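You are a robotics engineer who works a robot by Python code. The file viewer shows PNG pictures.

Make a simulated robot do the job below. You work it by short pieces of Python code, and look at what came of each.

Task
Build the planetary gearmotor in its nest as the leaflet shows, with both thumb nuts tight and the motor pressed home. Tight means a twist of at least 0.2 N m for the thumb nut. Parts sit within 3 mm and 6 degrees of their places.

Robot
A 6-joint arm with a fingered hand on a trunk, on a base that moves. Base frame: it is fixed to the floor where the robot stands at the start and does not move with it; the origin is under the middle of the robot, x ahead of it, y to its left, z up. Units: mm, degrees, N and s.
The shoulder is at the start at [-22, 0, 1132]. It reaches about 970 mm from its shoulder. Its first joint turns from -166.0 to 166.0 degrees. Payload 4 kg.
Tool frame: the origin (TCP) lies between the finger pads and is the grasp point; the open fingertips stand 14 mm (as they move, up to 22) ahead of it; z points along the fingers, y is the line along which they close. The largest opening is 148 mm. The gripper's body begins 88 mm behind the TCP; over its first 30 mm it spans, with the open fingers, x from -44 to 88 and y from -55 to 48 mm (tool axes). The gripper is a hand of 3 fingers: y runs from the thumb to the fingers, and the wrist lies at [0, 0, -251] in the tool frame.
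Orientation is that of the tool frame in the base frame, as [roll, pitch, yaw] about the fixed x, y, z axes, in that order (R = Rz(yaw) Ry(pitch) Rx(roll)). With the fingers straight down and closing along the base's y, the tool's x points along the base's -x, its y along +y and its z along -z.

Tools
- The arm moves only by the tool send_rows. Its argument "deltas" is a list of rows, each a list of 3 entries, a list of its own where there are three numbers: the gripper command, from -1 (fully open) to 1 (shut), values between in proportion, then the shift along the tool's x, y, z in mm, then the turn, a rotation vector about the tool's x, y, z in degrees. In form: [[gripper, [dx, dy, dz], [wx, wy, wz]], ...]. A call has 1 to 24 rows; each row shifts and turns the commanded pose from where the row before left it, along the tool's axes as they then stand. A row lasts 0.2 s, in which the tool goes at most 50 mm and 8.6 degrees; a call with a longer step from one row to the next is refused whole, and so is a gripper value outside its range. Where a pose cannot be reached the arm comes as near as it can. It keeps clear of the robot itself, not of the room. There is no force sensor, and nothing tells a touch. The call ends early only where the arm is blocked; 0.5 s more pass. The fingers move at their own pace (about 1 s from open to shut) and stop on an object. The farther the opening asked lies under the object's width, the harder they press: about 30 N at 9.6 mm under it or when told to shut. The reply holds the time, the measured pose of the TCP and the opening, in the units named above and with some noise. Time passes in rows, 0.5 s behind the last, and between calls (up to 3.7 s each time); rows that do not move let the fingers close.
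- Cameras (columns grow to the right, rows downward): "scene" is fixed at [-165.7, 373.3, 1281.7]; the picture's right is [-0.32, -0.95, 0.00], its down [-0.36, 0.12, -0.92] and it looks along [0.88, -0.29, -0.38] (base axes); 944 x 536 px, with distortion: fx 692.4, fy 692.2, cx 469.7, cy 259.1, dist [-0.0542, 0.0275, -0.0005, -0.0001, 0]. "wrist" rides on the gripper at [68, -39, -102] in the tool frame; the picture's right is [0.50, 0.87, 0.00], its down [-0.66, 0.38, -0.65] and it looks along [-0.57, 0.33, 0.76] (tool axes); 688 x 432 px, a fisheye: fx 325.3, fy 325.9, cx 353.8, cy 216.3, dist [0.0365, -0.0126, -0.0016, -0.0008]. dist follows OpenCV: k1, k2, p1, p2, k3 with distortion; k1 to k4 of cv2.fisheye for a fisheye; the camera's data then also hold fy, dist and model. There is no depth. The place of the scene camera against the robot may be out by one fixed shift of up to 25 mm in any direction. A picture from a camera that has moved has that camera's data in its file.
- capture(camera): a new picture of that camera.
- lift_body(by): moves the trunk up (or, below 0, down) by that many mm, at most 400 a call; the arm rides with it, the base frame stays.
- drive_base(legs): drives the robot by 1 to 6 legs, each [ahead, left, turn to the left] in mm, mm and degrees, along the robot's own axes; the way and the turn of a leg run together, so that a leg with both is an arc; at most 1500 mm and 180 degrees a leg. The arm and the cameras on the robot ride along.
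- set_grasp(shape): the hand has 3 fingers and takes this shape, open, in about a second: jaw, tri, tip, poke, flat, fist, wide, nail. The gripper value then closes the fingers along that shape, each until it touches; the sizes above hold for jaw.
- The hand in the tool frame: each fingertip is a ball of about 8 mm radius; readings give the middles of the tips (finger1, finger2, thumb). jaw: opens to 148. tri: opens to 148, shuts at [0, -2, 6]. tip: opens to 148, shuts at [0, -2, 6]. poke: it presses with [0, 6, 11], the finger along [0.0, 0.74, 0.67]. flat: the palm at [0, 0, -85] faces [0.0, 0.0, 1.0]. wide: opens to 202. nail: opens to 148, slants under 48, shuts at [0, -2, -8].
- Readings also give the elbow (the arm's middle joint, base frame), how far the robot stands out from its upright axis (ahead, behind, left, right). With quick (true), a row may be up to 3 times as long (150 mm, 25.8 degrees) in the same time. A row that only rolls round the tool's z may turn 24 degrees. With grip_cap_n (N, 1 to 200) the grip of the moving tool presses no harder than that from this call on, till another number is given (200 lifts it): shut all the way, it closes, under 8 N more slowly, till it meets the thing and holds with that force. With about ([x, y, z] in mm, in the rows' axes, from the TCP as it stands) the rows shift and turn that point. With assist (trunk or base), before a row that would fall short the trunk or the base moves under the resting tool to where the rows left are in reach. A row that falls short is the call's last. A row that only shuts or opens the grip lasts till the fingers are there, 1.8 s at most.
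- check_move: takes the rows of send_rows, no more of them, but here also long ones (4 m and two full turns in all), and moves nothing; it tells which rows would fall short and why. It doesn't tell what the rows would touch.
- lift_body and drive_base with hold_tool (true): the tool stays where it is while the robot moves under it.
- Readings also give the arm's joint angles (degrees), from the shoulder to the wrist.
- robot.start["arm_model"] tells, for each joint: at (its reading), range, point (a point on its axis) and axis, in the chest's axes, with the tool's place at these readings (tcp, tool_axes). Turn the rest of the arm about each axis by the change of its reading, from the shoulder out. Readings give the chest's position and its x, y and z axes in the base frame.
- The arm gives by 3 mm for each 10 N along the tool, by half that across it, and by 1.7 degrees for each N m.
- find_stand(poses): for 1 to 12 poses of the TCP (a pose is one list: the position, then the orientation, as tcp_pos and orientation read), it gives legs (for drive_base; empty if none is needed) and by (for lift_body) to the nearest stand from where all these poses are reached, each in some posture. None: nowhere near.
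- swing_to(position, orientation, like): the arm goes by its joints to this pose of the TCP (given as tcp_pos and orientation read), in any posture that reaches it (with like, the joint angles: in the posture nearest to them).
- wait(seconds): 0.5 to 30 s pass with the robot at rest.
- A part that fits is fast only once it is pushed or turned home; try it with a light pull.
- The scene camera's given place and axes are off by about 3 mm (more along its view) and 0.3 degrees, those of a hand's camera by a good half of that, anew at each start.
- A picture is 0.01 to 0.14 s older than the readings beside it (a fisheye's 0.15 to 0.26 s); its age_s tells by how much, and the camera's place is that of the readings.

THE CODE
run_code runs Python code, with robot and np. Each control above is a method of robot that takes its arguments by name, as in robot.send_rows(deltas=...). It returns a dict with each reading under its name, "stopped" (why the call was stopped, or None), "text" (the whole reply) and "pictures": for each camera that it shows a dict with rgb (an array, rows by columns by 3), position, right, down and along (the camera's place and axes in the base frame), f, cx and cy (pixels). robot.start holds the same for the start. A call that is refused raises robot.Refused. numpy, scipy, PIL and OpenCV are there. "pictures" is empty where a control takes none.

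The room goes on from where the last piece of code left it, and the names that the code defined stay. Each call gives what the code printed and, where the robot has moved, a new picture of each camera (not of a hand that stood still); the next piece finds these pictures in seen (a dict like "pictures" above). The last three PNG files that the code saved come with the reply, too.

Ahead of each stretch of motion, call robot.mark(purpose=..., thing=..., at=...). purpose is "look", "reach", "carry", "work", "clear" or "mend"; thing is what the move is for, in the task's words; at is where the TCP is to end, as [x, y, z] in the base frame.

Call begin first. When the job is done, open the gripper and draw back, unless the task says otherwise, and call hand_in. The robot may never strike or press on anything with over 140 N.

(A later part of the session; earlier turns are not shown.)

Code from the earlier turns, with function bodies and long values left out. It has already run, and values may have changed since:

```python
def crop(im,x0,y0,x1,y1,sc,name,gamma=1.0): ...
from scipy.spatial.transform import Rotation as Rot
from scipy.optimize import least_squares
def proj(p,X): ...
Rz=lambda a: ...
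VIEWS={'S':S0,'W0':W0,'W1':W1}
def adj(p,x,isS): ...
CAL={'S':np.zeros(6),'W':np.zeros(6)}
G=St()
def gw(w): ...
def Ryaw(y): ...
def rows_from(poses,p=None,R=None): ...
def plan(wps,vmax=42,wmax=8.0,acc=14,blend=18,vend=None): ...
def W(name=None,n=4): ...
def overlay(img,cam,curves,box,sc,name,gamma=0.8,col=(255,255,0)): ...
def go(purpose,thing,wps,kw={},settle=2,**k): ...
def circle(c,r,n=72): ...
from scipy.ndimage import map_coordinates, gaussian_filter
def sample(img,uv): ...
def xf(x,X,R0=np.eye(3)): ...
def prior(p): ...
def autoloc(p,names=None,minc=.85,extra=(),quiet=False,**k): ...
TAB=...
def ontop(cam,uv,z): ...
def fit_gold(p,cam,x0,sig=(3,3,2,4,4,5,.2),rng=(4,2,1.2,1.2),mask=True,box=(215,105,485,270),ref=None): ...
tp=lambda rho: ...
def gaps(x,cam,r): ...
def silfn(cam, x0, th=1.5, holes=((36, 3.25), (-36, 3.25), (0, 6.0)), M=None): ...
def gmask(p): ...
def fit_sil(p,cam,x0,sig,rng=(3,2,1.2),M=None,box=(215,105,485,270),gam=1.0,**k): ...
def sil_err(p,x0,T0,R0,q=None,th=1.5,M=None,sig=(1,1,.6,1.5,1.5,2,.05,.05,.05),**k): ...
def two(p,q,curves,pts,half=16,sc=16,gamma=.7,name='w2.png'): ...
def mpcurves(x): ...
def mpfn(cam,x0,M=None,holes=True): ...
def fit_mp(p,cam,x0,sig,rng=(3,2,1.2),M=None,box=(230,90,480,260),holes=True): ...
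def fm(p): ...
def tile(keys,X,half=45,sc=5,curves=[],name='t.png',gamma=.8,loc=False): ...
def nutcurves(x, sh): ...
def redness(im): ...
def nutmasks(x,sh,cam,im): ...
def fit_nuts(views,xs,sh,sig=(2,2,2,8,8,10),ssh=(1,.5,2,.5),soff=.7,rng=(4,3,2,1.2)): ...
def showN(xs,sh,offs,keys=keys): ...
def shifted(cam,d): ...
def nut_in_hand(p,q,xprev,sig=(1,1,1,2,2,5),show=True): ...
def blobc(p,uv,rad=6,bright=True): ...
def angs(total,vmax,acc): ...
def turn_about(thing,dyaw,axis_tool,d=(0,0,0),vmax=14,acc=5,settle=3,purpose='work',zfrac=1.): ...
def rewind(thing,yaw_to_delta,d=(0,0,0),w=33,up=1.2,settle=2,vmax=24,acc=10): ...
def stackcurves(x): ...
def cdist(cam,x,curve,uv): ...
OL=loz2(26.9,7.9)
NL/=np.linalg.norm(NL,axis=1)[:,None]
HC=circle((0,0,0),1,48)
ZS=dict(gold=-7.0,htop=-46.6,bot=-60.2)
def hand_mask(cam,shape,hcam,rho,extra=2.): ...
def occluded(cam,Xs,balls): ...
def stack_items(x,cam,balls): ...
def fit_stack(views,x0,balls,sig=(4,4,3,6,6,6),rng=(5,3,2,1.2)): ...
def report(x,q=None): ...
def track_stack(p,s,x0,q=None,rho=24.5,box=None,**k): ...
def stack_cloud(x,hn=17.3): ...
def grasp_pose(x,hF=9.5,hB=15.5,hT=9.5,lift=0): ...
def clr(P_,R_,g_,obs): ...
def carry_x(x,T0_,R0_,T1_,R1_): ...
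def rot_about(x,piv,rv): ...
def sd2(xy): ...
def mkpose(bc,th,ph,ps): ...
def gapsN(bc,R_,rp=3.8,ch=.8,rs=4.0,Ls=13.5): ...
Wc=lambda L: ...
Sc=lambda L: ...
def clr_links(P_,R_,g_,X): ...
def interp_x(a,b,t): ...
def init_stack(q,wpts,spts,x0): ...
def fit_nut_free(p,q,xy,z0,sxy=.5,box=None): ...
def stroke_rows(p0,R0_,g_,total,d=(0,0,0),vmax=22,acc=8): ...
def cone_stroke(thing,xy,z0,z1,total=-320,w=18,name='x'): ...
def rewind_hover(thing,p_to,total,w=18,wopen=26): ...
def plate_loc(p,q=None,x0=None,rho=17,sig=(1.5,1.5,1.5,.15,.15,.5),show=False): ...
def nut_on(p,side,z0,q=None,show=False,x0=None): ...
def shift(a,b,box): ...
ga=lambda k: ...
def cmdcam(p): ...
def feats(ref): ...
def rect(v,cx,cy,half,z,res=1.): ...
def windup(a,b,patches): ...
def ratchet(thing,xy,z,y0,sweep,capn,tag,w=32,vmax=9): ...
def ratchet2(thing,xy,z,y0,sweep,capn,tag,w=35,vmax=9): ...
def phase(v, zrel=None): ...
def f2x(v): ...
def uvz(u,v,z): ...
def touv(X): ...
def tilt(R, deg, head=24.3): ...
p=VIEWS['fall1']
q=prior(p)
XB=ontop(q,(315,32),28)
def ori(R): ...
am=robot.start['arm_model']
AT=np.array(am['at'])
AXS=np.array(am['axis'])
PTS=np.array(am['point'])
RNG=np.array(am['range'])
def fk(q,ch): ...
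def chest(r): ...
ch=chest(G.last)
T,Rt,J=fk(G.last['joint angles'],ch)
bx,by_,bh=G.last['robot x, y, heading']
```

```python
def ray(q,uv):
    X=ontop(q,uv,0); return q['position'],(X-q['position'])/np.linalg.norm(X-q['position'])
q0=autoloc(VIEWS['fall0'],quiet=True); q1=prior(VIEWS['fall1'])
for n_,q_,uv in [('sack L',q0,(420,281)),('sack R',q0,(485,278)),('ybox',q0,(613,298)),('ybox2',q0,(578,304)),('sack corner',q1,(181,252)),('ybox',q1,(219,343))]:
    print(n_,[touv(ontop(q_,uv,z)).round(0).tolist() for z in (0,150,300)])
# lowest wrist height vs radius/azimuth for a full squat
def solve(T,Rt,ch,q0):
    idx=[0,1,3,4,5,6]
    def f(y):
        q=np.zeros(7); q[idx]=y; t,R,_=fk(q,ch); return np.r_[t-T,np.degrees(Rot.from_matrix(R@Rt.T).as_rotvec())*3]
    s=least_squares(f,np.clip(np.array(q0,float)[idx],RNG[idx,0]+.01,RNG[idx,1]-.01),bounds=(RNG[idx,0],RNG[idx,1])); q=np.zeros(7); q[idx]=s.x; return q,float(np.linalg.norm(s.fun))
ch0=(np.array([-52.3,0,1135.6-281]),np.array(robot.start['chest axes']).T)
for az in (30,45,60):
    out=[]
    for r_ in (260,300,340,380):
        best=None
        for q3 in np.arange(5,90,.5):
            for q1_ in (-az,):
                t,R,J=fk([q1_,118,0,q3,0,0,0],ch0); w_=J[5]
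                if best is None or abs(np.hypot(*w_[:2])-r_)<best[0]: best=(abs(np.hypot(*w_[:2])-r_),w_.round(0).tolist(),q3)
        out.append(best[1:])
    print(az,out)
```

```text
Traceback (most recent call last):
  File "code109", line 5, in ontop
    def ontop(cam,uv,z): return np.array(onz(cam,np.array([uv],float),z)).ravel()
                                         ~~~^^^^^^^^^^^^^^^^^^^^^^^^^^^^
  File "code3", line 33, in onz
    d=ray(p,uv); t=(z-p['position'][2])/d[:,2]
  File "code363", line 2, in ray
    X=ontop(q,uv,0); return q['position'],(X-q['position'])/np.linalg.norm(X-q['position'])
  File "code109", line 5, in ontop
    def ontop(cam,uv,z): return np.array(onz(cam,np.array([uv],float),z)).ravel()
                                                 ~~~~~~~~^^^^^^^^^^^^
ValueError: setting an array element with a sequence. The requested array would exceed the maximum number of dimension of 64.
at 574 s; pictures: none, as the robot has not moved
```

```python
import linecache,re
src=''.join(linecache.getlines('code3')); m=re.search(r'def ray\(.*?(?=\ndef )',src,re.S); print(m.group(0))
later=[k for k in linecache.cache if k.startswith('code') and 'def ray(' in ''.join(linecache.getlines(k))]; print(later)
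exec(m.group(0))
for n_,q_,uv in [('sack L',q0,(420,281)),('sack R',q0,(485,278)),('ybox',q0,(613,298)),('ybox2',q0,(578,304)),('sack corner',q1,(181,252)),('ybox',q1,(219,343))]:
    print(n_,[touv(ontop(q_,uv,z)).round(0).tolist() for z in (0,150,300)])
def armik(T,Rt,ch,q0):
    idx=[0,1,3,4,5,6]
    def f(y):
        q=np.zeros(7); q[idx]=y; t,R,_=fk(q,ch); return np.r_[t-T,np.degrees(Rot.from_matrix(R@Rt.T).as_rotvec())*3]
    s=least_squares(f,np.clip(np.array(q0,float)[idx],RNG[idx,0]+.01,RNG[idx,1]-.01),bounds=(RNG[idx,0],RNG[idx,1])); q=np.zeros(7); q[idx]=s.x; return q,float(np.linalg.norm(s.fun))
ch0=(np.array([-52.3,0,1135.6-281]),np.array(robot.start['chest axes']).T)
for az in (30,45,60):
    Ws=[(q3,fk([-az,118,0,q3,0,0,0],ch0)[2][5]) for q3 in np.arange(15,65,8.)]
    print(az,[(q3,w_.round(0).tolist()) for q3,w_ in Ws])
```

```text
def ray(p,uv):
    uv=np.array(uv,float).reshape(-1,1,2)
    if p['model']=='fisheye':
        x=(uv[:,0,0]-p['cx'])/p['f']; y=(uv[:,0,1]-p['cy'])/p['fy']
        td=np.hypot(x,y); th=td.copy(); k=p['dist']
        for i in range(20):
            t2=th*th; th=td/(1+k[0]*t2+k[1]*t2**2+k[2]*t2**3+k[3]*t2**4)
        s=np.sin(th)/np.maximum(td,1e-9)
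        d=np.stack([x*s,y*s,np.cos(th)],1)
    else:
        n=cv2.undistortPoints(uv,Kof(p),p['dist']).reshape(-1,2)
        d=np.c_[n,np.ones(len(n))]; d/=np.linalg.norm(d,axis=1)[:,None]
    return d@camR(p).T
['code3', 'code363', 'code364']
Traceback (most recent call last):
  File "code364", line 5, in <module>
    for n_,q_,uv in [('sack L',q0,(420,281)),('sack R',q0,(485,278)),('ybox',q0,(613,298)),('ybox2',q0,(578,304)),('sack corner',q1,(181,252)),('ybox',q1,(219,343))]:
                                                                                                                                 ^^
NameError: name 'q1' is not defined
at 574 s; pictures: none, as the robot has not moved
```

```python
qa_=autoloc(VIEWS['fall0'],quiet=True); qb_=prior(VIEWS['fall1'])
for n_,q_,uv in [('sack L',qa_,(420,281)),('sack R',qa_,(485,278)),('ybox',qa_,(613,298)),('ybox2',qa_,(578,304)),('sack corner',qb_,(181,252)),('ybox',qb_,(219,343))]:
    print(n_,[touv(ontop(q_,uv,z)).round(0).tolist() for z in (0,150,300)])
def armik(T,Rt,ch,q0):
    idx=[0,1,3,4,5,6]
    def f(y):
        q=np.zeros(7); q[idx]=y; t,R,_=fk(q,ch); return np.r_[t-T,np.degrees(Rot.from_matrix(R@Rt.T).as_rotvec())*3]
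    s=least_squares(f,np.clip(np.array(q0,float)[idx],RNG[idx,0]+.01,RNG[idx,1]-.01),bounds=(RNG[idx,0],RNG[idx,1])); q=np.zeros(7); q[idx]=s.x; return q,float(np.linalg.norm(s.fun))
ch0=(np.array([-52.3,0,1135.6-281]),np.array(robot.start['chest axes']).T)
for az in (30,45,60):
    Ws=[(q3,fk([-az,118,0,q3,0,0,0],ch0)[2][5]) for q3 in np.arange(15,65,8.)]
    print(az,[(float(q3),w_.round(0).tolist()) for q3,w_ in Ws])
```

```text
sack L [[-455.0, -643.0, 0.0], [-272.0, -559.0, 150.0], [-90.0, -474.0, 300.0]]
sack R [[-389.0, -982.0, 0.0], [-216.0, -846.0, 150.0], [-44.0, -709.0, 300.0]]
ybox [[-523.0, -2192.0, 0.0], [-330.0, -1870.0, 150.0], [-138.0, -1549.0, 300.0]]
ybox2 [[-592.0, -1858.0, 0.0], [-389.0, -1588.0, 150.0], [-185.0, -1317.0, 300.0]]
sack corner [[-352.0, -1088.0, 0.0], [-225.0, -922.0, 150.0], [-98.0, -756.0, 300.0]]
ybox [[-454.0, -2064.0, 0.0], [-312.0, -1753.0, 150.0], [-169.0, -1442.0, 300.0]]
30 [(15.0, [433.0, 296.0, 373.0]), (23.0, [401.0, 280.0, 340.0]), (31.0, [366.0, 262.0, 312.0]), (39.0, [328.0, 241.0, 290.0]), (47.0, [288.0, 219.0, 274.0]), (55.0, [246.0, 196.0, 265.0]), (63.0, [204.0, 172.0, 262.0])]
45 [(15.0, [340.0, 418.0, 384.0]), (23.0, [313.0, 396.0, 351.0]), (31.0, [284.0, 370.0, 322.0]), (39.0, [252.0, 341.0, 299.0]), (47.0, [218.0, 310.0, 283.0]), (55.0, [184.0, 278.0, 273.0]), (63.0, [150.0, 244.0, 269.0])]
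60 [(15.0, [218.0, 512.0, 400.0]), (23.0, [198.0, 485.0, 365.0]), (31.0, [176.0, 453.0, 336.0]), (39.0, [153.0, 418.0, 312.0]), (47.0, [128.0, 380.0, 294.0]), (55.0, [103.0, 340.0, 283.0]), (63.0, [79.0, 298.0, 278.0])]
at 574 s; pictures: none, as the robot has not moved
```

```python
def sync(r):
    G.last=r; G.p=np.array(r['tcp_pos'],float); G.R=Rot.from_euler('xyz',r['orientation'],degrees=True).as_matrix()
def status(r): print({k:r[k] for k in ['time','stopped','tcp_pos','orientation','joint angles','robot x, y, heading','trunk travel left (down, up)','chest position','chest axes','stands out']})
robot.mark(purpose='mend',thing='gearbox',at=[float(a) for a in uvz(401,-151,906)])
r=robot.drive_base(legs=[[-100,-100,0]]); status(r); sync(r)
robot.mark(purpose='mend',thing='gearbox',at=[float(a) for a in uvz(401,-151,625)])
r=robot.lift_body(by=-281); status(r); sync(r)
p=W('fl0',6); crop(p['f32'],0,0,688,432,2,'w.png',.65)
```

```text
{'time': 575.8, 'stopped': None, 'tcp_pos': [430.2, 26.0, 907.3], 'orientation': [179.9, 0.1, 84.5], 'joint angles': [-24.9, 14.8, 0.0, 137.6, -8.9, 21.0, 63.3], 'robot x, y, heading': [232.0, -218.2, 24.6], 'trunk travel left (down, up)': [-281.0, 36.0], 'chest position': [184.9, -237.4, 1136.0], 'chest axes': [[0.9016, 0.4137, -0.126], [-0.4171, 0.9089, -0.0005], [0.1143, 0.0531, 0.992]], 'stands out': [363.0, 273.0, 348.0, 260.0]}
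{'time': 579.8, 'stopped': None, 'tcp_pos': [429.7, 24.4, 626.4], 'orientation': [180.0, 0.2, 84.5], 'joint angles': [-26.4, 8.1, 0.0, 139.2, -17.7, 21.1, 72.4], 'robot x, y, heading': [235.4, -217.1, 24.6], 'trunk travel left (down, up)': [0.0, 317.0], 'chest position': [194.8, -234.9, 859.0], 'chest axes': [[0.8817, 0.4047, -0.2426], [-0.4172, 0.9088, 0.0], [0.2204, 0.1012, 0.9701]], 'stands out': [362.0, 307.0, 348.0, 260.0]}
at 580 s; pictures: scene, wrist, w.png
```

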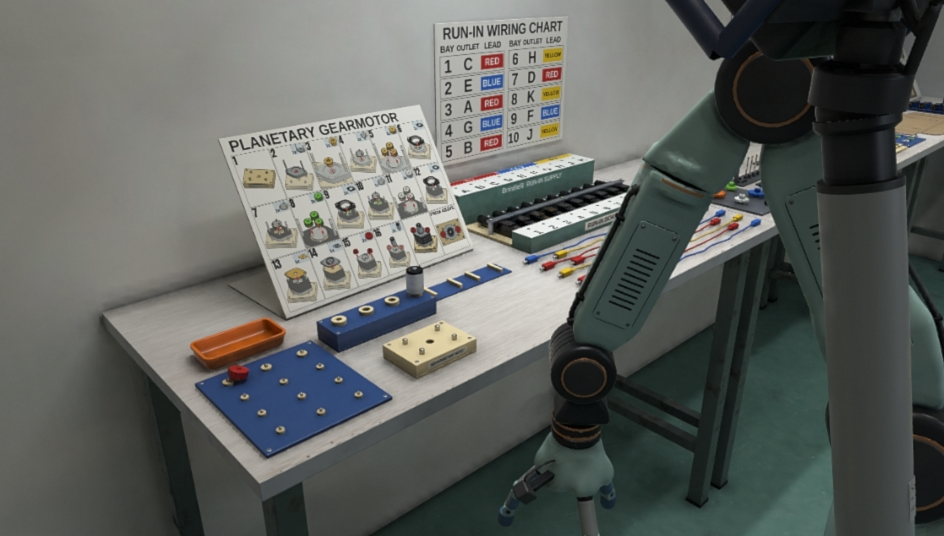

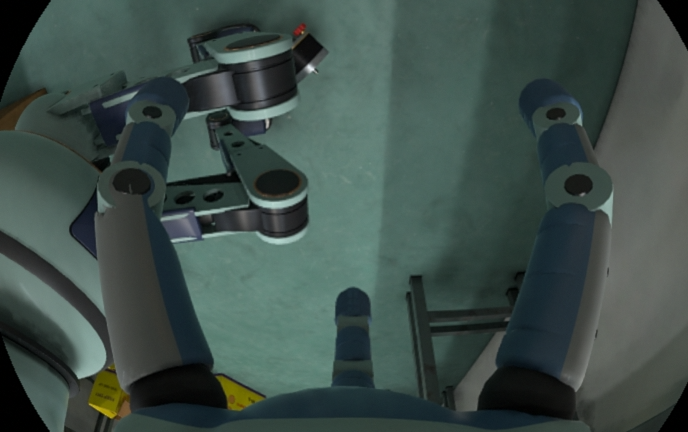

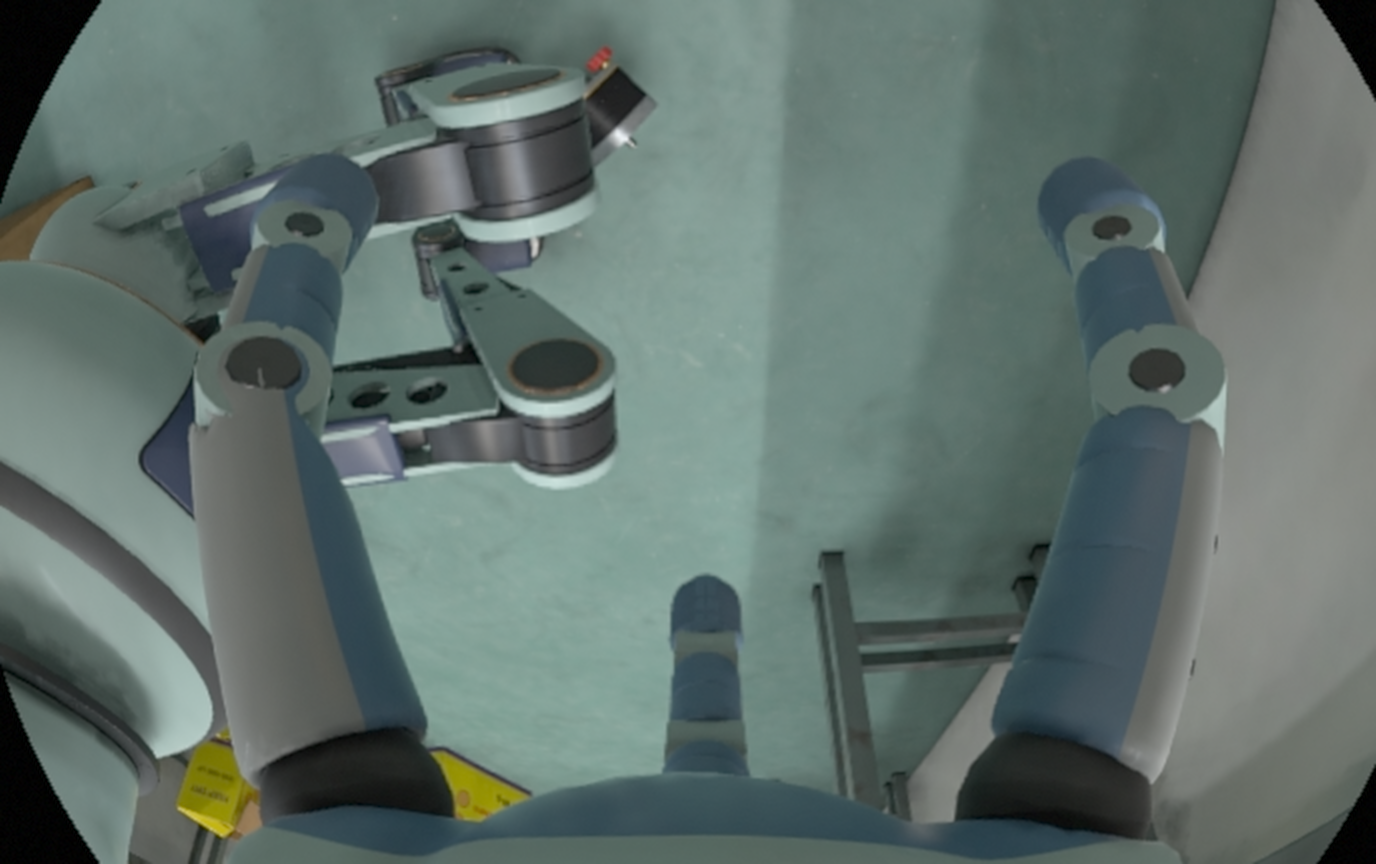

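```python
p=VIEWS['fl0']; q=p
print(touv(q['position']))
for n_,uv,z in [('nut',(299.5,30),20),('shaft',(315.5,72),22),('corner',(327,52),30),('Rtoe',(271,124),20),('Lheel',(190,42),30),('Rheel',(210,130),30),('leg',(416,277),0)]:
    X=ontop(q,uv,z); print(n_,X.round(0),touv(X).round(0))
for z in (200,250,300,350): print(z,[touv(ontop(q,uv,z)).round(0).tolist() for uv in [(252,42),(296,70),(278,183),(307,212)]])
crop(p['f32'],170,0,350,140,8,'wz.png',.7)
```

```text
[401.87 -77.11 730.  ]
nut [338. -44.  20.] [ 290. -179.   20.]
shaft [ 404. -118.   22.] [ 320. -274.   22.]
corner [410. -64.  30.] [ 347. -227.   30.]
Rtoe [ 351. -279.   20.] [ 205. -398.   20.]
Lheel [ 113. -144.   30.] [  43. -177.   30.]
Rheel [ 209. -345.   30.] [  48. -400.   30.]
leg [ 986. -649.    0.] [ 631. -997.    0.]
200 [[240.0, -167.0, 200.0], [309.0, -220.0, 200.0], [251.0, -447.0, 200.0], [304.0, -523.0, 200.0]]
250 [[255.0, -158.0, 250.0], [317.0, -206.0, 250.0], [265.0, -412.0, 250.0], [313.0, -481.0, 250.0]]
300 [[271.0, -150.0, 300.0], [326.0, -193.0, 300.0], [280.0, -377.0, 300.0], [322.0, -439.0, 300.0]]
350 [[286.0, -142.0, 350.0], [335.0, -179.0, 350.0], [294.0, -342.0, 350.0], [332.0, -397.0, 350.0]]
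at 580 s; pictures: wz.png
```

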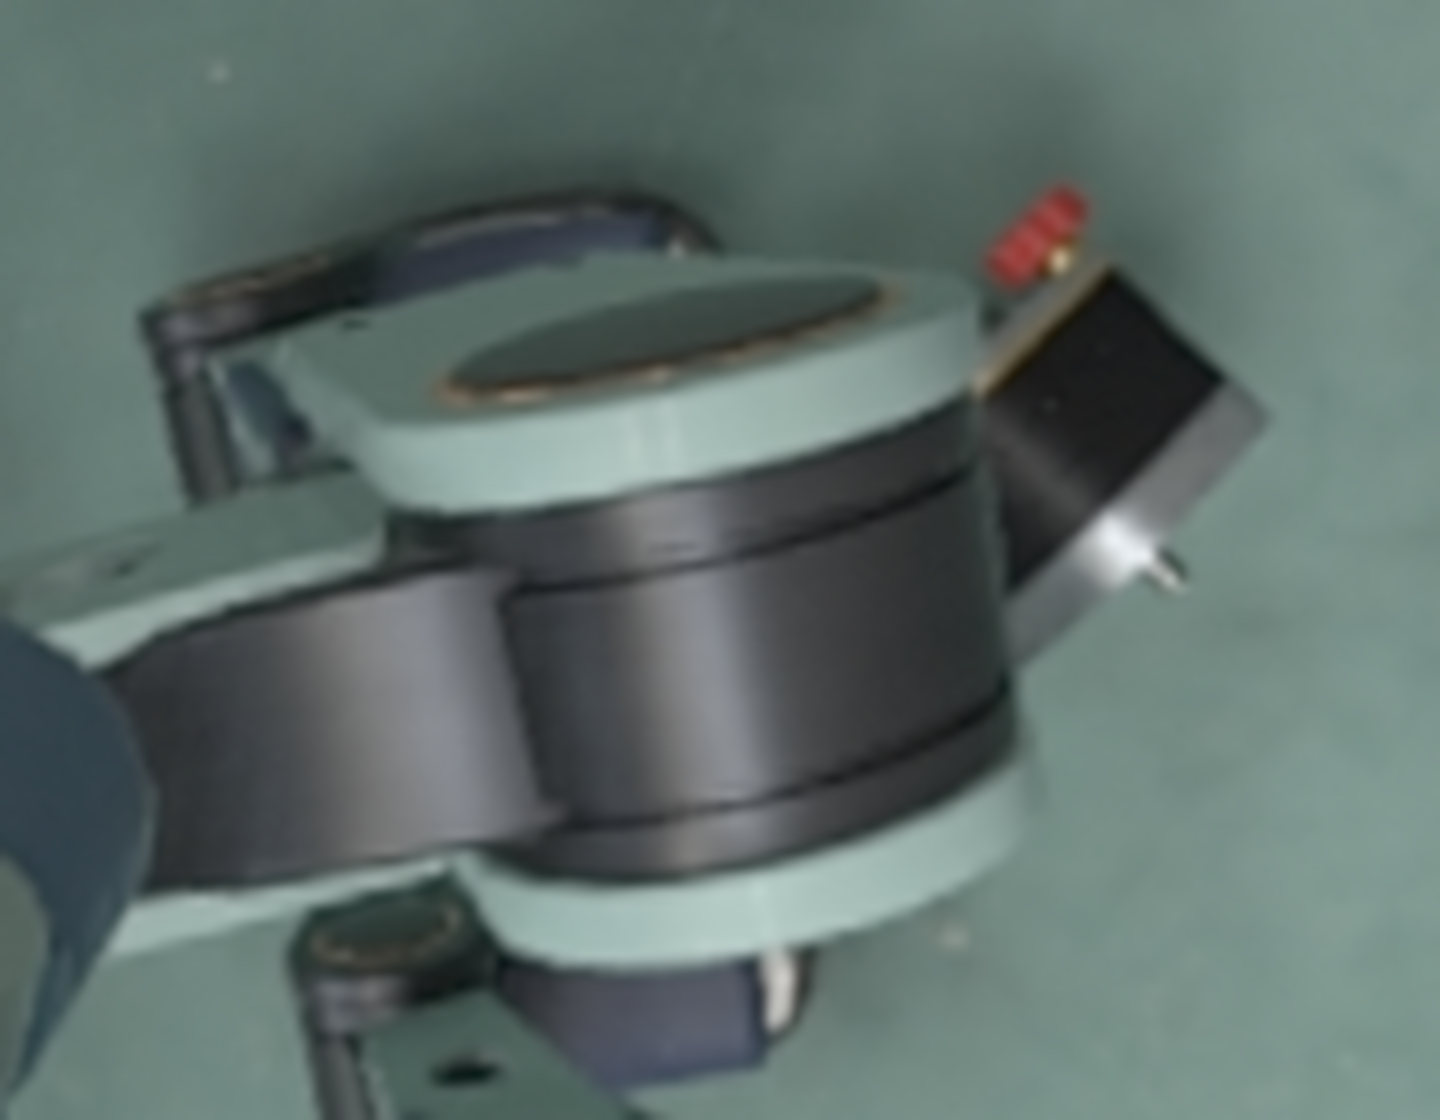

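```python
def ikpath(ps,ch=None,q=None,show=3):
    ch=chest(G.last) if ch is None else ch; q=G.last['joint angles'] if q is None else q; out=[]
    for i,(a,b,c) in enumerate(ps):
        q,e=armik(a,b,ch,q); J=fk(q,ch)[2]; out.append(q)
        if i%show==0 or i==len(ps)-1 or e>1: print(i,q.round(0).astype(int).tolist(),'e',round(e,1),'elbow',touv(J[3]).round(0),'wrist',touv(J[5]).round(0),'tcp',touv(a).round(0))
    return np.array(out)
G.g=gw(146)
Rv=tilt(Ryaw(84.3),22,24.3+205)
wps=[dict(p=uvz(440,-130,520),R=tilt(Ryaw(84.3),12,24.3+205)),dict(p=uvz(410,-150,230),R=Rv,w=120)]
ps=plan(wps); Q=ikpath(ps,show=1); c=robot.check_move(deltas=rows_from(ps)); print(c['text'][:400])
```

```text
0 [-26, 11, 0, 137, -17, 22, 72] e 0.0 elbow [ 293. -244. 1176.] wrist [ 412. -148.  864.] tcp [ 406. -152.  614.]
1 [-26, 17, 0, 133, -16, 22, 71] e 0.0 elbow [ 323. -228. 1155.] wrist [ 433. -137.  838.] tcp [ 416. -146.  588.]
2 [-26, 26, 0, 126, -14, 25, 69] e 0.0 elbow [ 360. -207. 1120.] wrist [ 462. -121.  799.] tcp [ 429. -137.  551.]
3 [-25, 34, 0, 119, -13, 27, 68] e 0.0 elbow [ 390. -190. 1081.] wrist [ 487. -108.  757.] tcp [ 439. -131.  512.]
4 [-25, 40, 0, 117, -14, 25, 68] e 0.0 elbow [ 412. -180. 1045.] wrist [ 489. -108.  714.] tcp [ 435. -133.  470.]
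5 [-24, 47, 0, 113, -15, 23, 69] e 0.0 elbow [ 430. -171. 1007.] wrist [ 490. -109.  671.] tcp [ 431. -136.  429.]
6 [-23, 53, 0, 109, -16, 22, 69] e 0.0 elbow [ 444. -165.  967.] wrist [ 491. -109.  627.] tcp [ 426. -139.  387.]
7 [-23, 60, 0, 104, -16, 22, 69] e 0.0 elbow [ 454. -160.  926.] wrist [ 492. -109.  584.] tcp [ 422. -142.  346.]
8 [-22, 66, 0, 99, -16, 22, 69] e 0.0 elbow [ 459. -157.  883.] wrist [ 493. -110.  540.] tcp [ 418. -145.  304.]
9 [-22, 72, 0, 93, -15, 23, 68] e 0.0 elbow [ 460. -156.  843.] wrist [ 494. -110.  500.] tcp [ 414. -148.  266.]
10 [-21, 76, 0, 88, -15, 25, 67] e 0.0 elbow [ 459. -157.  817.] wrist [ 495. -110.  474.] tcp [ 411. -149.  241.]
11 [-21, 78, 0, 86, -15, 25, 66] e 0.0 elbow [ 457. -157.  805.] wrist [ 495. -110.  462.] tcp [ 410. -150.  230.]
every row is in reach
fingertips at the last pose, as now bent (base frame): [[480.0, 94.0, 194.0], [470.0, -39.0, 236.0], [357.0, 43.0, 241.0]]
at 580 s; pictures: scene, wrist
```

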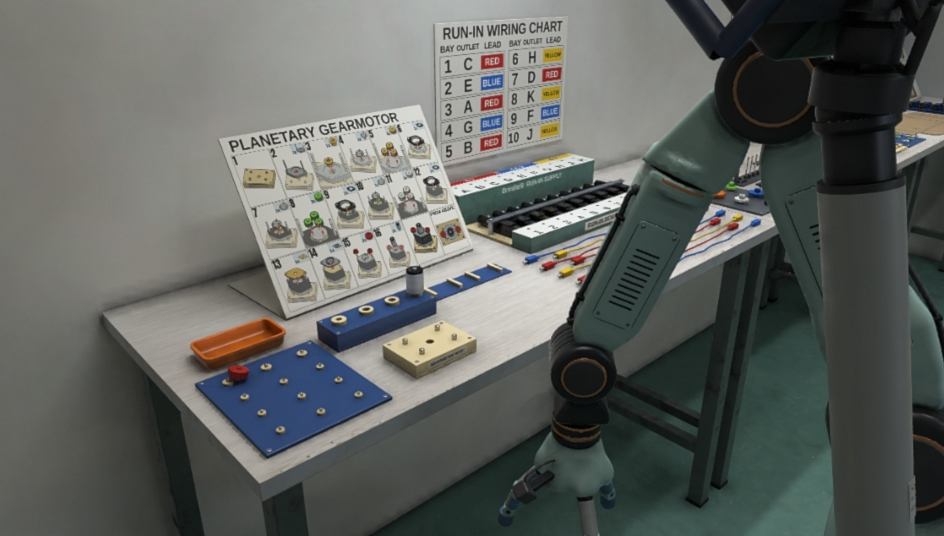

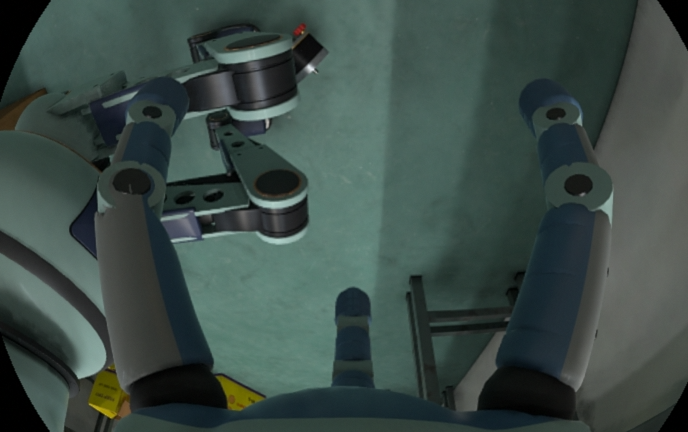

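```python
wps=[dict(p=uvz(434,-128,520),R=tilt(Ryaw(84.3),11,24.3+205)),dict(p=uvz(415,-142,215),R=Rv,w=125)]
r=go('mend','gearbox',wps,settle=3); status(r)
p=W('fl1',8); crop(p['f32'],0,0,688,432,2,'w.png',.65)
```

```text
t 583.6 tcp [437.9  44.2 215.1] cmd [436.67  41.36 215.  ] err [1.23 2.84 0.1 ] rot err [ 0.34 -0.45 -0.02] yaw 86.4 w 125.1 stopped None
   tips [[61.2, 35.0, 6.5], [-61.8, 35.9, 6.0], [-0.1, -71.2, 6.3]] q [-21.7, 80.9, 0.0, 81.9, -14.0, 26.4, 66.3]
{'time': 583.6, 'stopped': None, 'tcp_pos': [437.9, 44.2, 215.1], 'orientation': [-167.4, 17.5, 86.2], 'joint angles': [-21.7, 80.9, 0.0, 81.9, -14.0, 26.4, 66.3], 'robot x, y, heading': [235.5, -217.0, 24.6], 'trunk travel left (down, up)': [0.0, 317.0], 'chest position': [194.8, -234.9, 859.0], 'chest axes': [[0.8817, 0.4047, -0.2426], [-0.4172, 0.9088, 0.0], [0.2204, 0.1012, 0.9701]], 'stands out': [444.0, 307.0, 348.0, 260.0]}
at 584 s; pictures: scene, wrist, w.png
```

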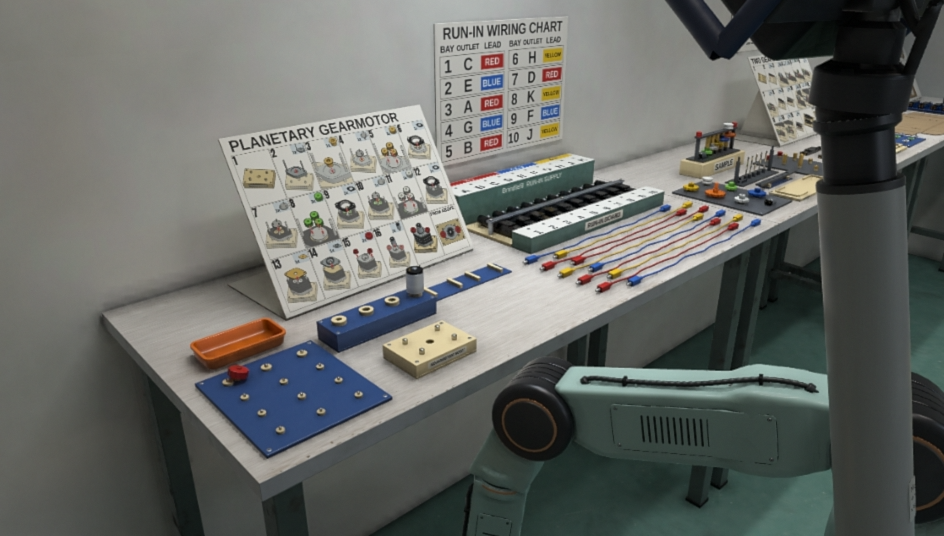

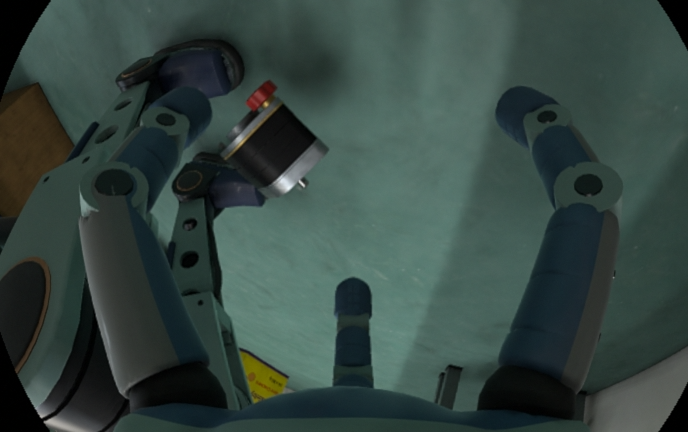

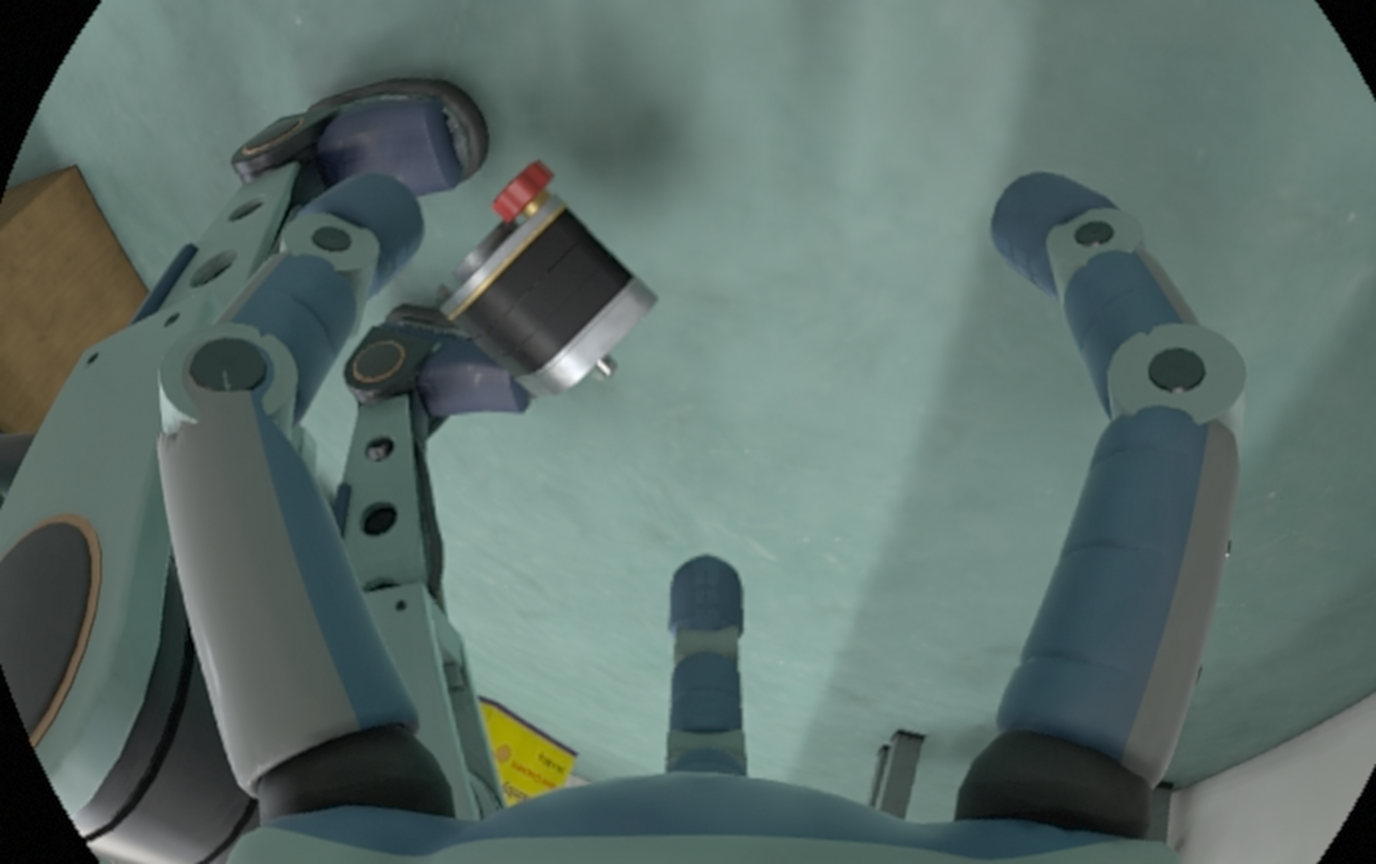

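```python
p=VIEWS['fl1']; crop(p['f32'],205,70,345,210,9,'wz.png',.6)
def calcam(p): return adj(p,CAL['W'],0)
def tri(obs):
    A=np.zeros((3,3)); b=np.zeros(3)
    for q,uv in obs:
        d=ray(q,[uv])[0]; M=np.eye(3)-np.outer(d,d); A+=M; b+=M@q['position']
    return np.linalg.solve(A,b)
qa_,qb_=calcam(VIEWS['fl0']),calcam(p)
for n_,a,b in [('nut',(299.3,29.3),(261.5,95.5)),('shaft',(316.8,72.3),(304.5,186)),('corner',(328.3,51.8),(328.5,149))]:
    X=tri([(qa_,a),(qb_,b)]); print(n_,touv(X).round(1),proj(qa_,X[None]).round(1),proj(qb_,X[None]).round(1))
```

```text
nut [ 304.1 -166.9  107.8] [[299.4  29.4]] [[261.3  95.3]]
shaft [ 334.5 -250.1  117. ] [[317.1  72.5]] [[303.9 185.6]]
corner [ 356.2 -213.1  104.1] [[328.5  51.9]] [[328.1 148.7]]
at 584 s; pictures: wz.png
```

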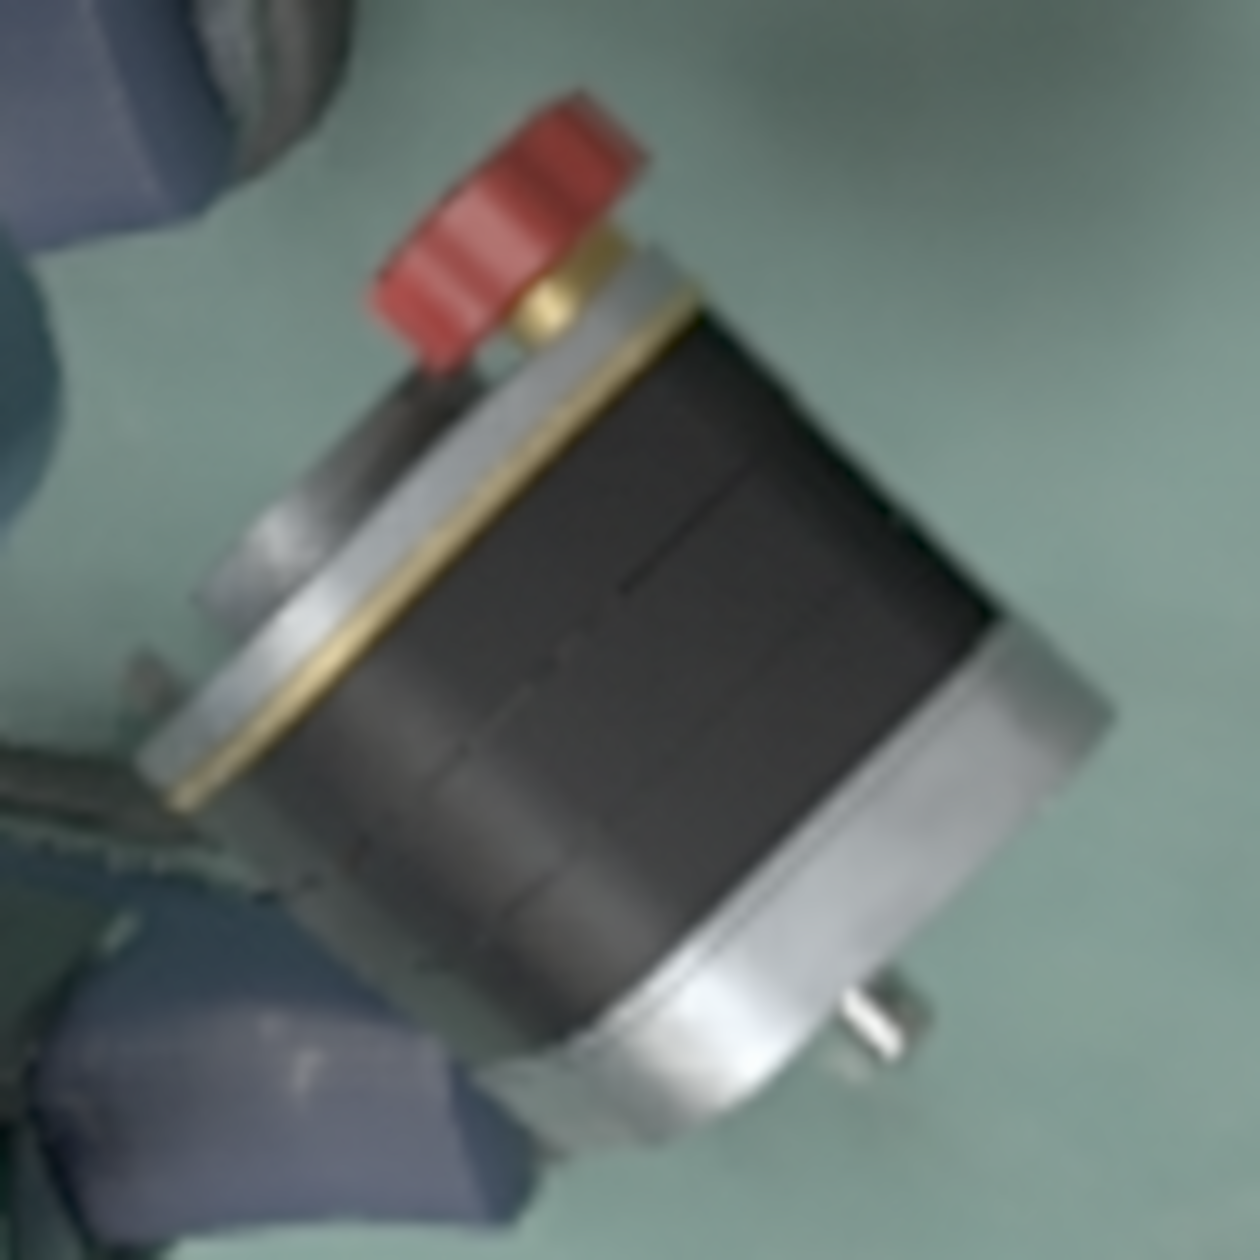

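```python
def gb_curves(x,cam,hn=13.6):
    Rm=Rot.from_rotvec(np.radians(x[3:6])).as_matrix(); cl=Rm.T@(cam['position']-x[:3])
    def fac(Pn,n): v=cl-Pn; return (v*n).sum(1)/np.linalg.norm(v,axis=1)
    L=[]
    top=cl[2]>0; bot=cl[2]<-60.2
    for z,allv in ((0,top),(-7,False),(-46.6,False),(-60.2,bot)):
        Z=OL+[0,0,z]; f=fac(Z,NL); L.append((Z,((f>.1)|(allv&(f<-.1)))*1.))
    # side silhouettes
    f=fac(OL+[0,0,-30],NL); idx=np.where(np.sign(f)!=np.sign(np.roll(f,1)))[0]
    for i in idx[:2]:
        L.append((OL[i]+np.c_[np.zeros(16),np.zeros(16),np.linspace(-57,-3,16)],np.ones(16)))
    for z in (hn,hn-8.6):
        Z=HC*12.9+[0,36,z]; L.append((Z,(fac(Z,HC)>.2)*.5))
    Z=HC*17.1+[0,0,6.3]; L.append((Z,((fac(Z,HC)>.2)&(Z[:,1]<8))*.7))
    return L
def fit_gb(views,x0,sig=(6,6,6,8,8,8),rng=(4,3,2,1.2),ballsl=None,masks=None):
    x=np.array(x0,float); R0_=Rot.from_rotvec(np.radians(x[3:6])); c0=xf(x,[[0,0,-30]])[0]
    def mk(y):
        Rr=Rot.from_rotvec(np.radians(y[3:]))*R0_; return np.r_[c0+y[:3]+Rr.apply([0,0,30]),np.degrees(Rr.as_rotvec())]
    y=np.zeros(6)
    for R_ in rng:
        items=[]; x=mk(y)
        for vi,(im,cam) in enumerate(views):
            g2=(255*(im/255)**.6).astype(np.float32)
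            for c_,m in gb_curves(x,cam):
                Xs=xf(x,c_); uv=proj(cam,Xs); t=np.gradient(uv,axis=0); t/=np.linalg.norm(t,axis=1)[:,None]+1e-9; nn=np.stack([t[:,1],-t[:,0]],1)
                m=m*(uv[:,0]>5)*(uv[:,1]>5)*(uv[:,0]<im.shape[1]-5)*(uv[:,1]<im.shape[0]-5)
                if ballsl and ballsl[vi]: m=m*~occluded(cam,Xs,ballsl[vi])
                if masks and masks[vi]: m=m*masks[vi](uv)
                k=m>0
                if k.sum()<1: continue
                uv,nn,c_,m=uv[k],nn[k],c_[k],m[k]; s_=np.arange(-R_,R_+.01,.1); pts=uv[:,None]+nn[:,None]*s_[None,:,None]
                g=np.linalg.norm(sample(g2,pts+nn[:,None]*.7)-sample(g2,pts-nn[:,None]*.7),axis=-1); g=gaussian_filter(g,(0,3)); j=g.argmax(1); mag=g.max(1)
                items.append((cam,c_,uv+nn*s_[j][:,None],nn,m*(mag>4)*(j>0)*(j<len(s_)-1)*np.minimum(1,mag/15)))
        f=lambda y:np.r_[np.concatenate([((proj(cam,xf(mk(y),c_))-tg)*nn).sum(1)*wt/.5 for cam,c_,tg,nn,wt in items]),y/np.array(sig)]
        r_=least_squares(f,y,loss='soft_l1'); y=r_.x
    wt=np.concatenate([it[4] for it in items]); return mk(y),float(np.sqrt(np.mean((r_.fun[:len(wt)][wt>0]*.5)**2)))
def gb_show(x,v,cam,name='wz.png',half=75,sc=8):
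    u=np.round(proj(cam,xf(x,[[0,0,-25]]))[0]).astype(int); b=np.clip(u-half,0,[v['f32'].shape[1]-2*half,v['f32'].shape[0]-2*half])
    overlay(v['f32'],cam,[xf(x,c_[m>0]) for c_,m in gb_curves(x,cam) if m.sum()]+[xf(x,circle((0,0,-73.7),4,16)),xf(x,circle((0,-36,9.5),3,12))],(b[0],b[1],b[0]+2*half,b[1]+2*half),sc,name,gamma=.6)
def gb_rep(x):
    Rm=Rot.from_rotvec(np.radians(x[3:6])).as_matrix(); az=touv(Rm[:,2]); sy=touv(Rm[:,1]); c=xf(x,[[0,0,-30]])[0]; cl=stack_cloud(x,13.6)
    print('centre uv',touv(c).round(1),'axis az',round(np.degrees(np.arctan2(az[1],az[0])),1),'elev',round(np.degrees(np.arcsin(az[2])),1),'nut dir',sy.round(2),'elev',round(np.degrees(np.arcsin(sy[2])),1),'lowest',touv(cl[cl[:,2].argmin()]).round(1),'top',cl[:,2].max().round(1))
N_=uvz(304.1,-166.9,107.8); S_=uvz(334.5,-250.1,117); K_=uvz(356.2,-213.1,104.1)
A_=np.array([[0,36,9.3],[0,0,-73],[0,43.9,-60.2]]); B_=np.array([N_,S_,K_]); Rr,_=Rot.align_vectors(B_-B_.mean(0),A_-A_.mean(0))
xg=np.r_[B_.mean(0)-Rr.apply(A_.mean(0)),np.degrees(Rr.as_rotvec())]; gb_rep(xg)
xg,e=fit_gb([(VIEWS['fl1']['f32'],qb_),(VIEWS['fl0']['f32'],qa_)],xg,masks=[None,lambda uv:uv[:,0]>298]); print(e); gb_rep(xg)
gb_show(xg,VIEWS['fl1'],qb_); gb_show(xg,VIEWS['fl0'],qa_,'w2.png',40,12)
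```

```text
centre uv [ 305.4 -218.9  118. ] axis az 132.5 elev 1.1 nut dir [ 0.7   0.65 -0.31] elev -17.8 lowest [ 325.7 -240.3   90.5] top 145.5
0.3800797448143793
centre uv [ 303.7 -219.5  115.5] axis az 131.4 elev -0.2 nut dir [ 0.73  0.65 -0.22] elev -12.4 lowest [ 284.  -197.    88.5] top 142.5
at 584 s; pictures: wz.png, w2.png
```

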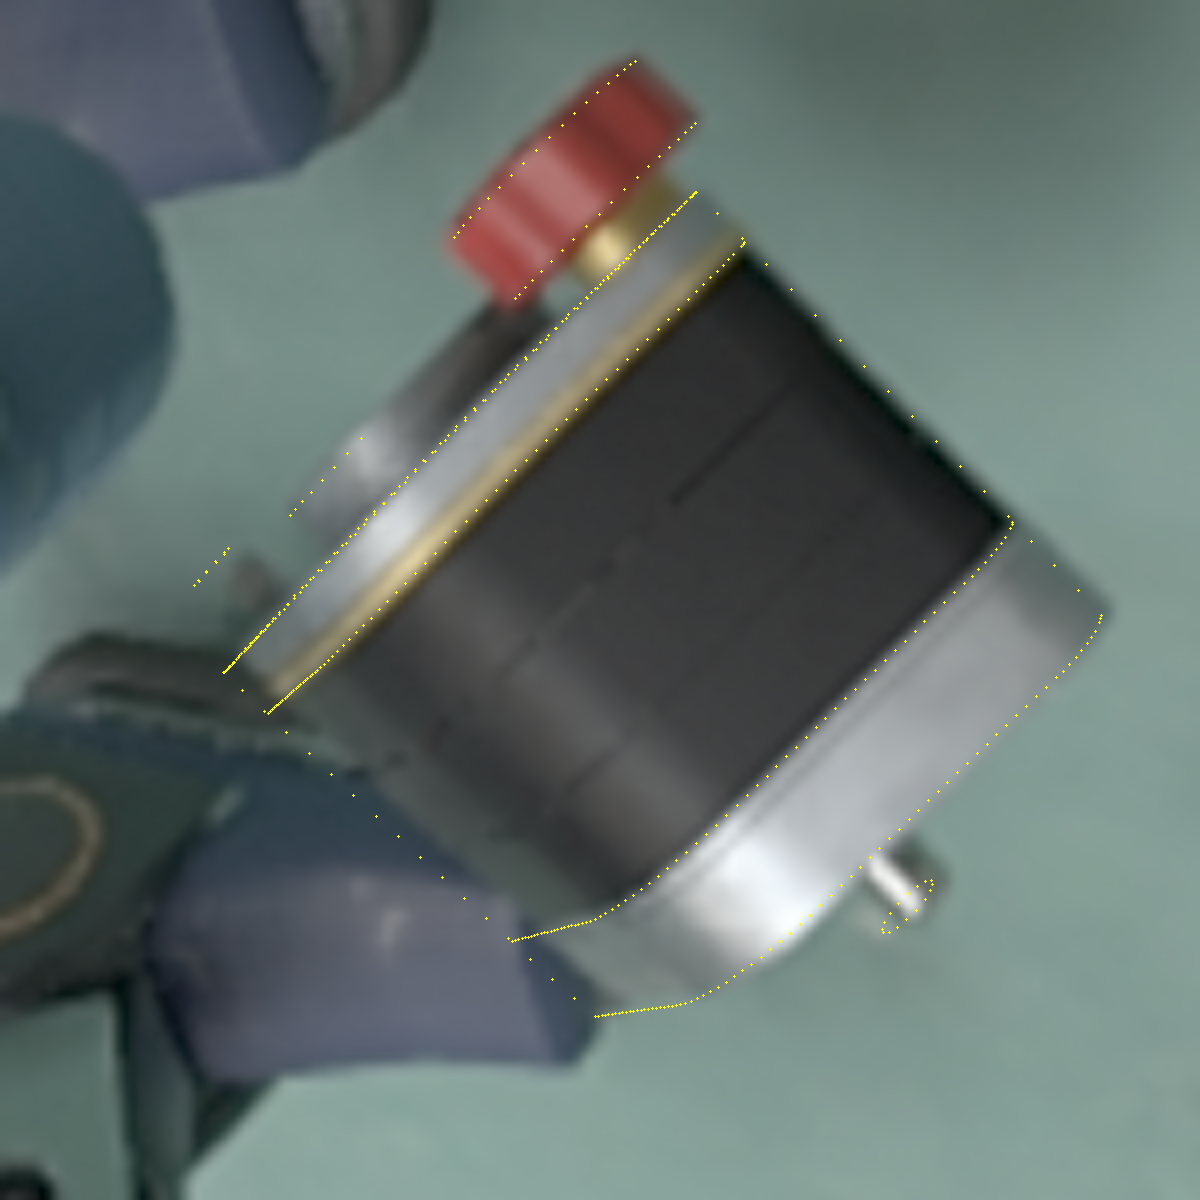

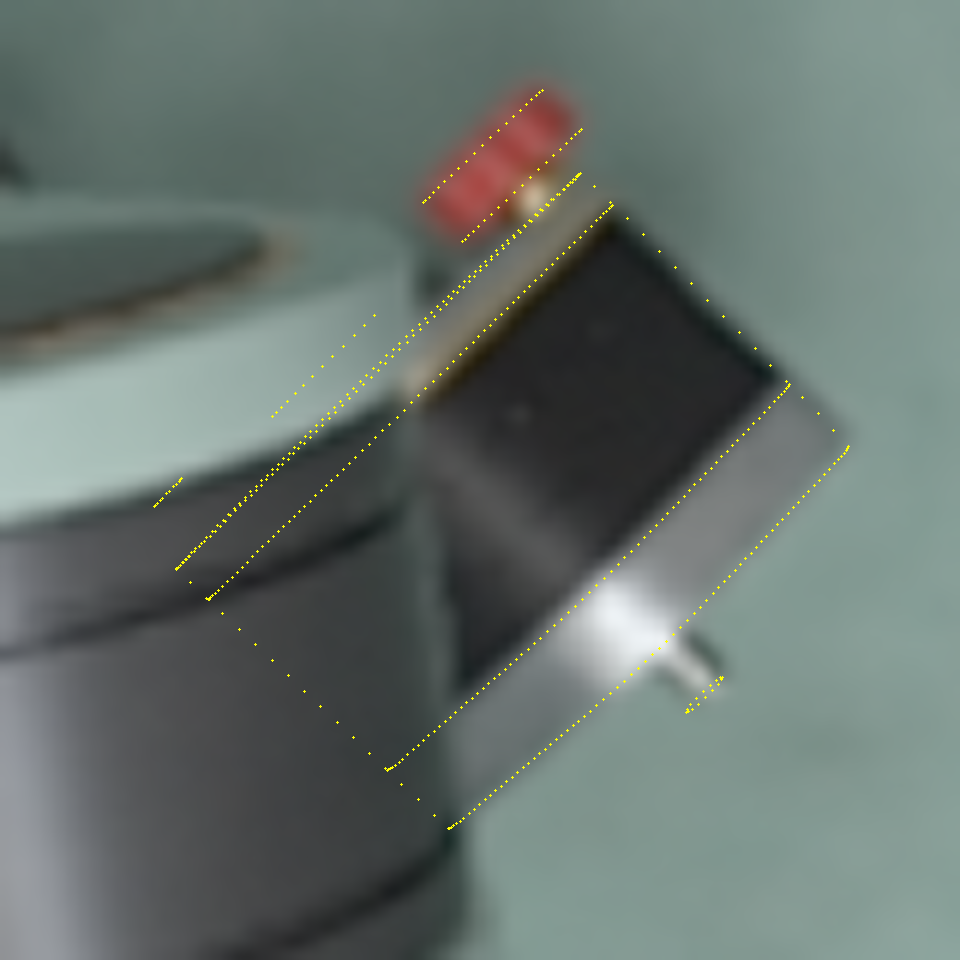

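```python
def probe(T,R_,g_=None):
    c=robot.check_move(deltas=rows_from([(np.array(T,float),R_,G.g if g_ is None else g_)])); return c['text'].split('\n')[0][:230]
c0=xf(xg,[[0,0,-30]])[0]
for tl,az in [(0,0),(15,0),(25,0),(32,41),(25,41),(35,-49)]:
    R_=tilt(Ryaw(84.3),tl,24.3+az+180)
    for dz in (25,5,-15): print(tl,az,dz,probe(c0+[0,0,dz],R_,gw(90)))
```

```text
0 0 25 would fall short: row 1 (row 1: joint 6 at its end (1 is at the shoulder); short by 74.0 mm and 10.0 degrees; no clear posture reaches the last pose from here; it does with the base -71.0 mm ahead and 71.0 to the left; with assist
0 0 5 would fall short: row 1 (row 1: joint 6 at its end (1 is at the shoulder); short by 77.0 mm and 10.0 degrees; no clear posture reaches the last pose from here; it does with the base -71.0 mm ahead and 71.0 to the left; with assist
0 0 -15 would fall short: row 1 (row 1: joint 6 at its end (1 is at the shoulder); short by 79.0 mm and 10.0 degrees; no clear posture reaches the last pose from here; it does with the base -200.0 mm ahead and 0.0 to the left; with assist
15 0 25 would fall short: row 1 (row 1: the arm can't take that pose from this posture; short by 41.0 mm and 3.0 degrees; the last pose is in reach with the trunk moved by 100.0 mm; with assist the robot looks for a place from which the r
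15 0 5 would fall short: row 1 (row 1: the arm can't take that pose from this posture; short by 29.0 mm and 2.0 degrees; no clear posture reaches the last pose from here; it does with the base -71.0 mm ahead and 71.0 to the left; with as
15 0 -15 would fall short: row 1 (row 1: the arm can't take that pose from this posture; short by 22.0 mm and 1.0 degrees; no clear posture reaches the last pose from here; it does with the base -100.0 mm ahead and 0.0 to the left; with as
25 0 25 would fall short: row 1 (row 1: the arm would meet the robot's body; short by 23.0 mm and 2.0 degrees; the last pose is in reach with the trunk moved by 50.0 mm; with assist the robot looks for a place from which the rows are in r
25 0 5 would fall short: row 1 (row 1: the arm would meet the robot's body; short by 12.0 mm and 1.0 degrees; no clear posture reaches the last pose from here; it does with the base -71.0 mm ahead and 71.0 to the left; with assist the ro
25 0 -15 would fall short: row 1 (row 1: the arm would meet the robot's body; short by 14.0 mm and 1.0 degrees; no clear posture reaches the last pose from here; it does with the base -100.0 mm ahead and 0.0 to the left; with assist the ro
32 41 25 would fall short: row 1 (row 1: the arm would meet the robot's body; short by 8.0 mm and 1.0 degrees; no clear posture reaches the last pose from here; it does with the base -71.0 mm ahead and 71.0 to the left; with assist the rob
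32 41 5 would fall short: row 1 (row 1: the arm would meet the robot's body; short by 18.0 mm and 1.0 degrees; no clear posture reaches the last pose from here; it does with the base -71.0 mm ahead and 71.0 to the left; with assist the ro
32 41 -15 would fall short: row 1 (row 1: the arm would meet the robot's body; short by 19.0 mm and 1.0 degrees; no clear posture reaches the last pose from here; it does with the base -71.0 mm ahead and 71.0 to the left; with assist the ro
25 41 25 would fall short: row 1 (row 1: the arm would meet the robot's body; short by 27.0 mm and 1.0 degrees; the last pose is in reach with the trunk moved by 50.0 mm; with assist the robot looks for a place from which the rows are in r
25 41 5 would fall short: row 1 (row 1: the arm would meet the robot's body; short by 13.0 mm and 1.0 degrees; no clear posture reaches the last pose from here; it does with the base -71.0 mm ahead and 71.0 to the left; with assist the ro
25 41 -15 would fall short: row 1 (row 1: the arm would meet the robot's body; short by 14.0 mm and 1.0 degrees; no clear posture reaches the last pose from here; it does with the base -71.0 mm ahead and 71.0 to the left; with assist the ro
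35 -49 25 would fall short: row 1 (row 1: the arm would meet the robot's body; short by 48.0 mm and 11.0 degrees; no clear posture reaches the last pose from here; it does with the base -100.0 mm ahead and 0.0 to the left; with assist the r
35 -49 5 would fall short: row 1 (row 1: the arm would meet the robot's body; short by 34.0 mm and 7.0 degrees; no clear posture reaches the last pose from here; it does with the base -100.0 mm ahead and 0.0 to the left; with assist the ro
35 -49 -15 would fall short: row 1 (row 1: the arm would meet the robot's body; short by 47.0 mm and 9.0 degrees; no clear posture reaches the last pose from here; it does with the base -100.0 mm ahead and 0.0 to the left; with assist the ro
at 584 s; pictures: scene, wrist
```

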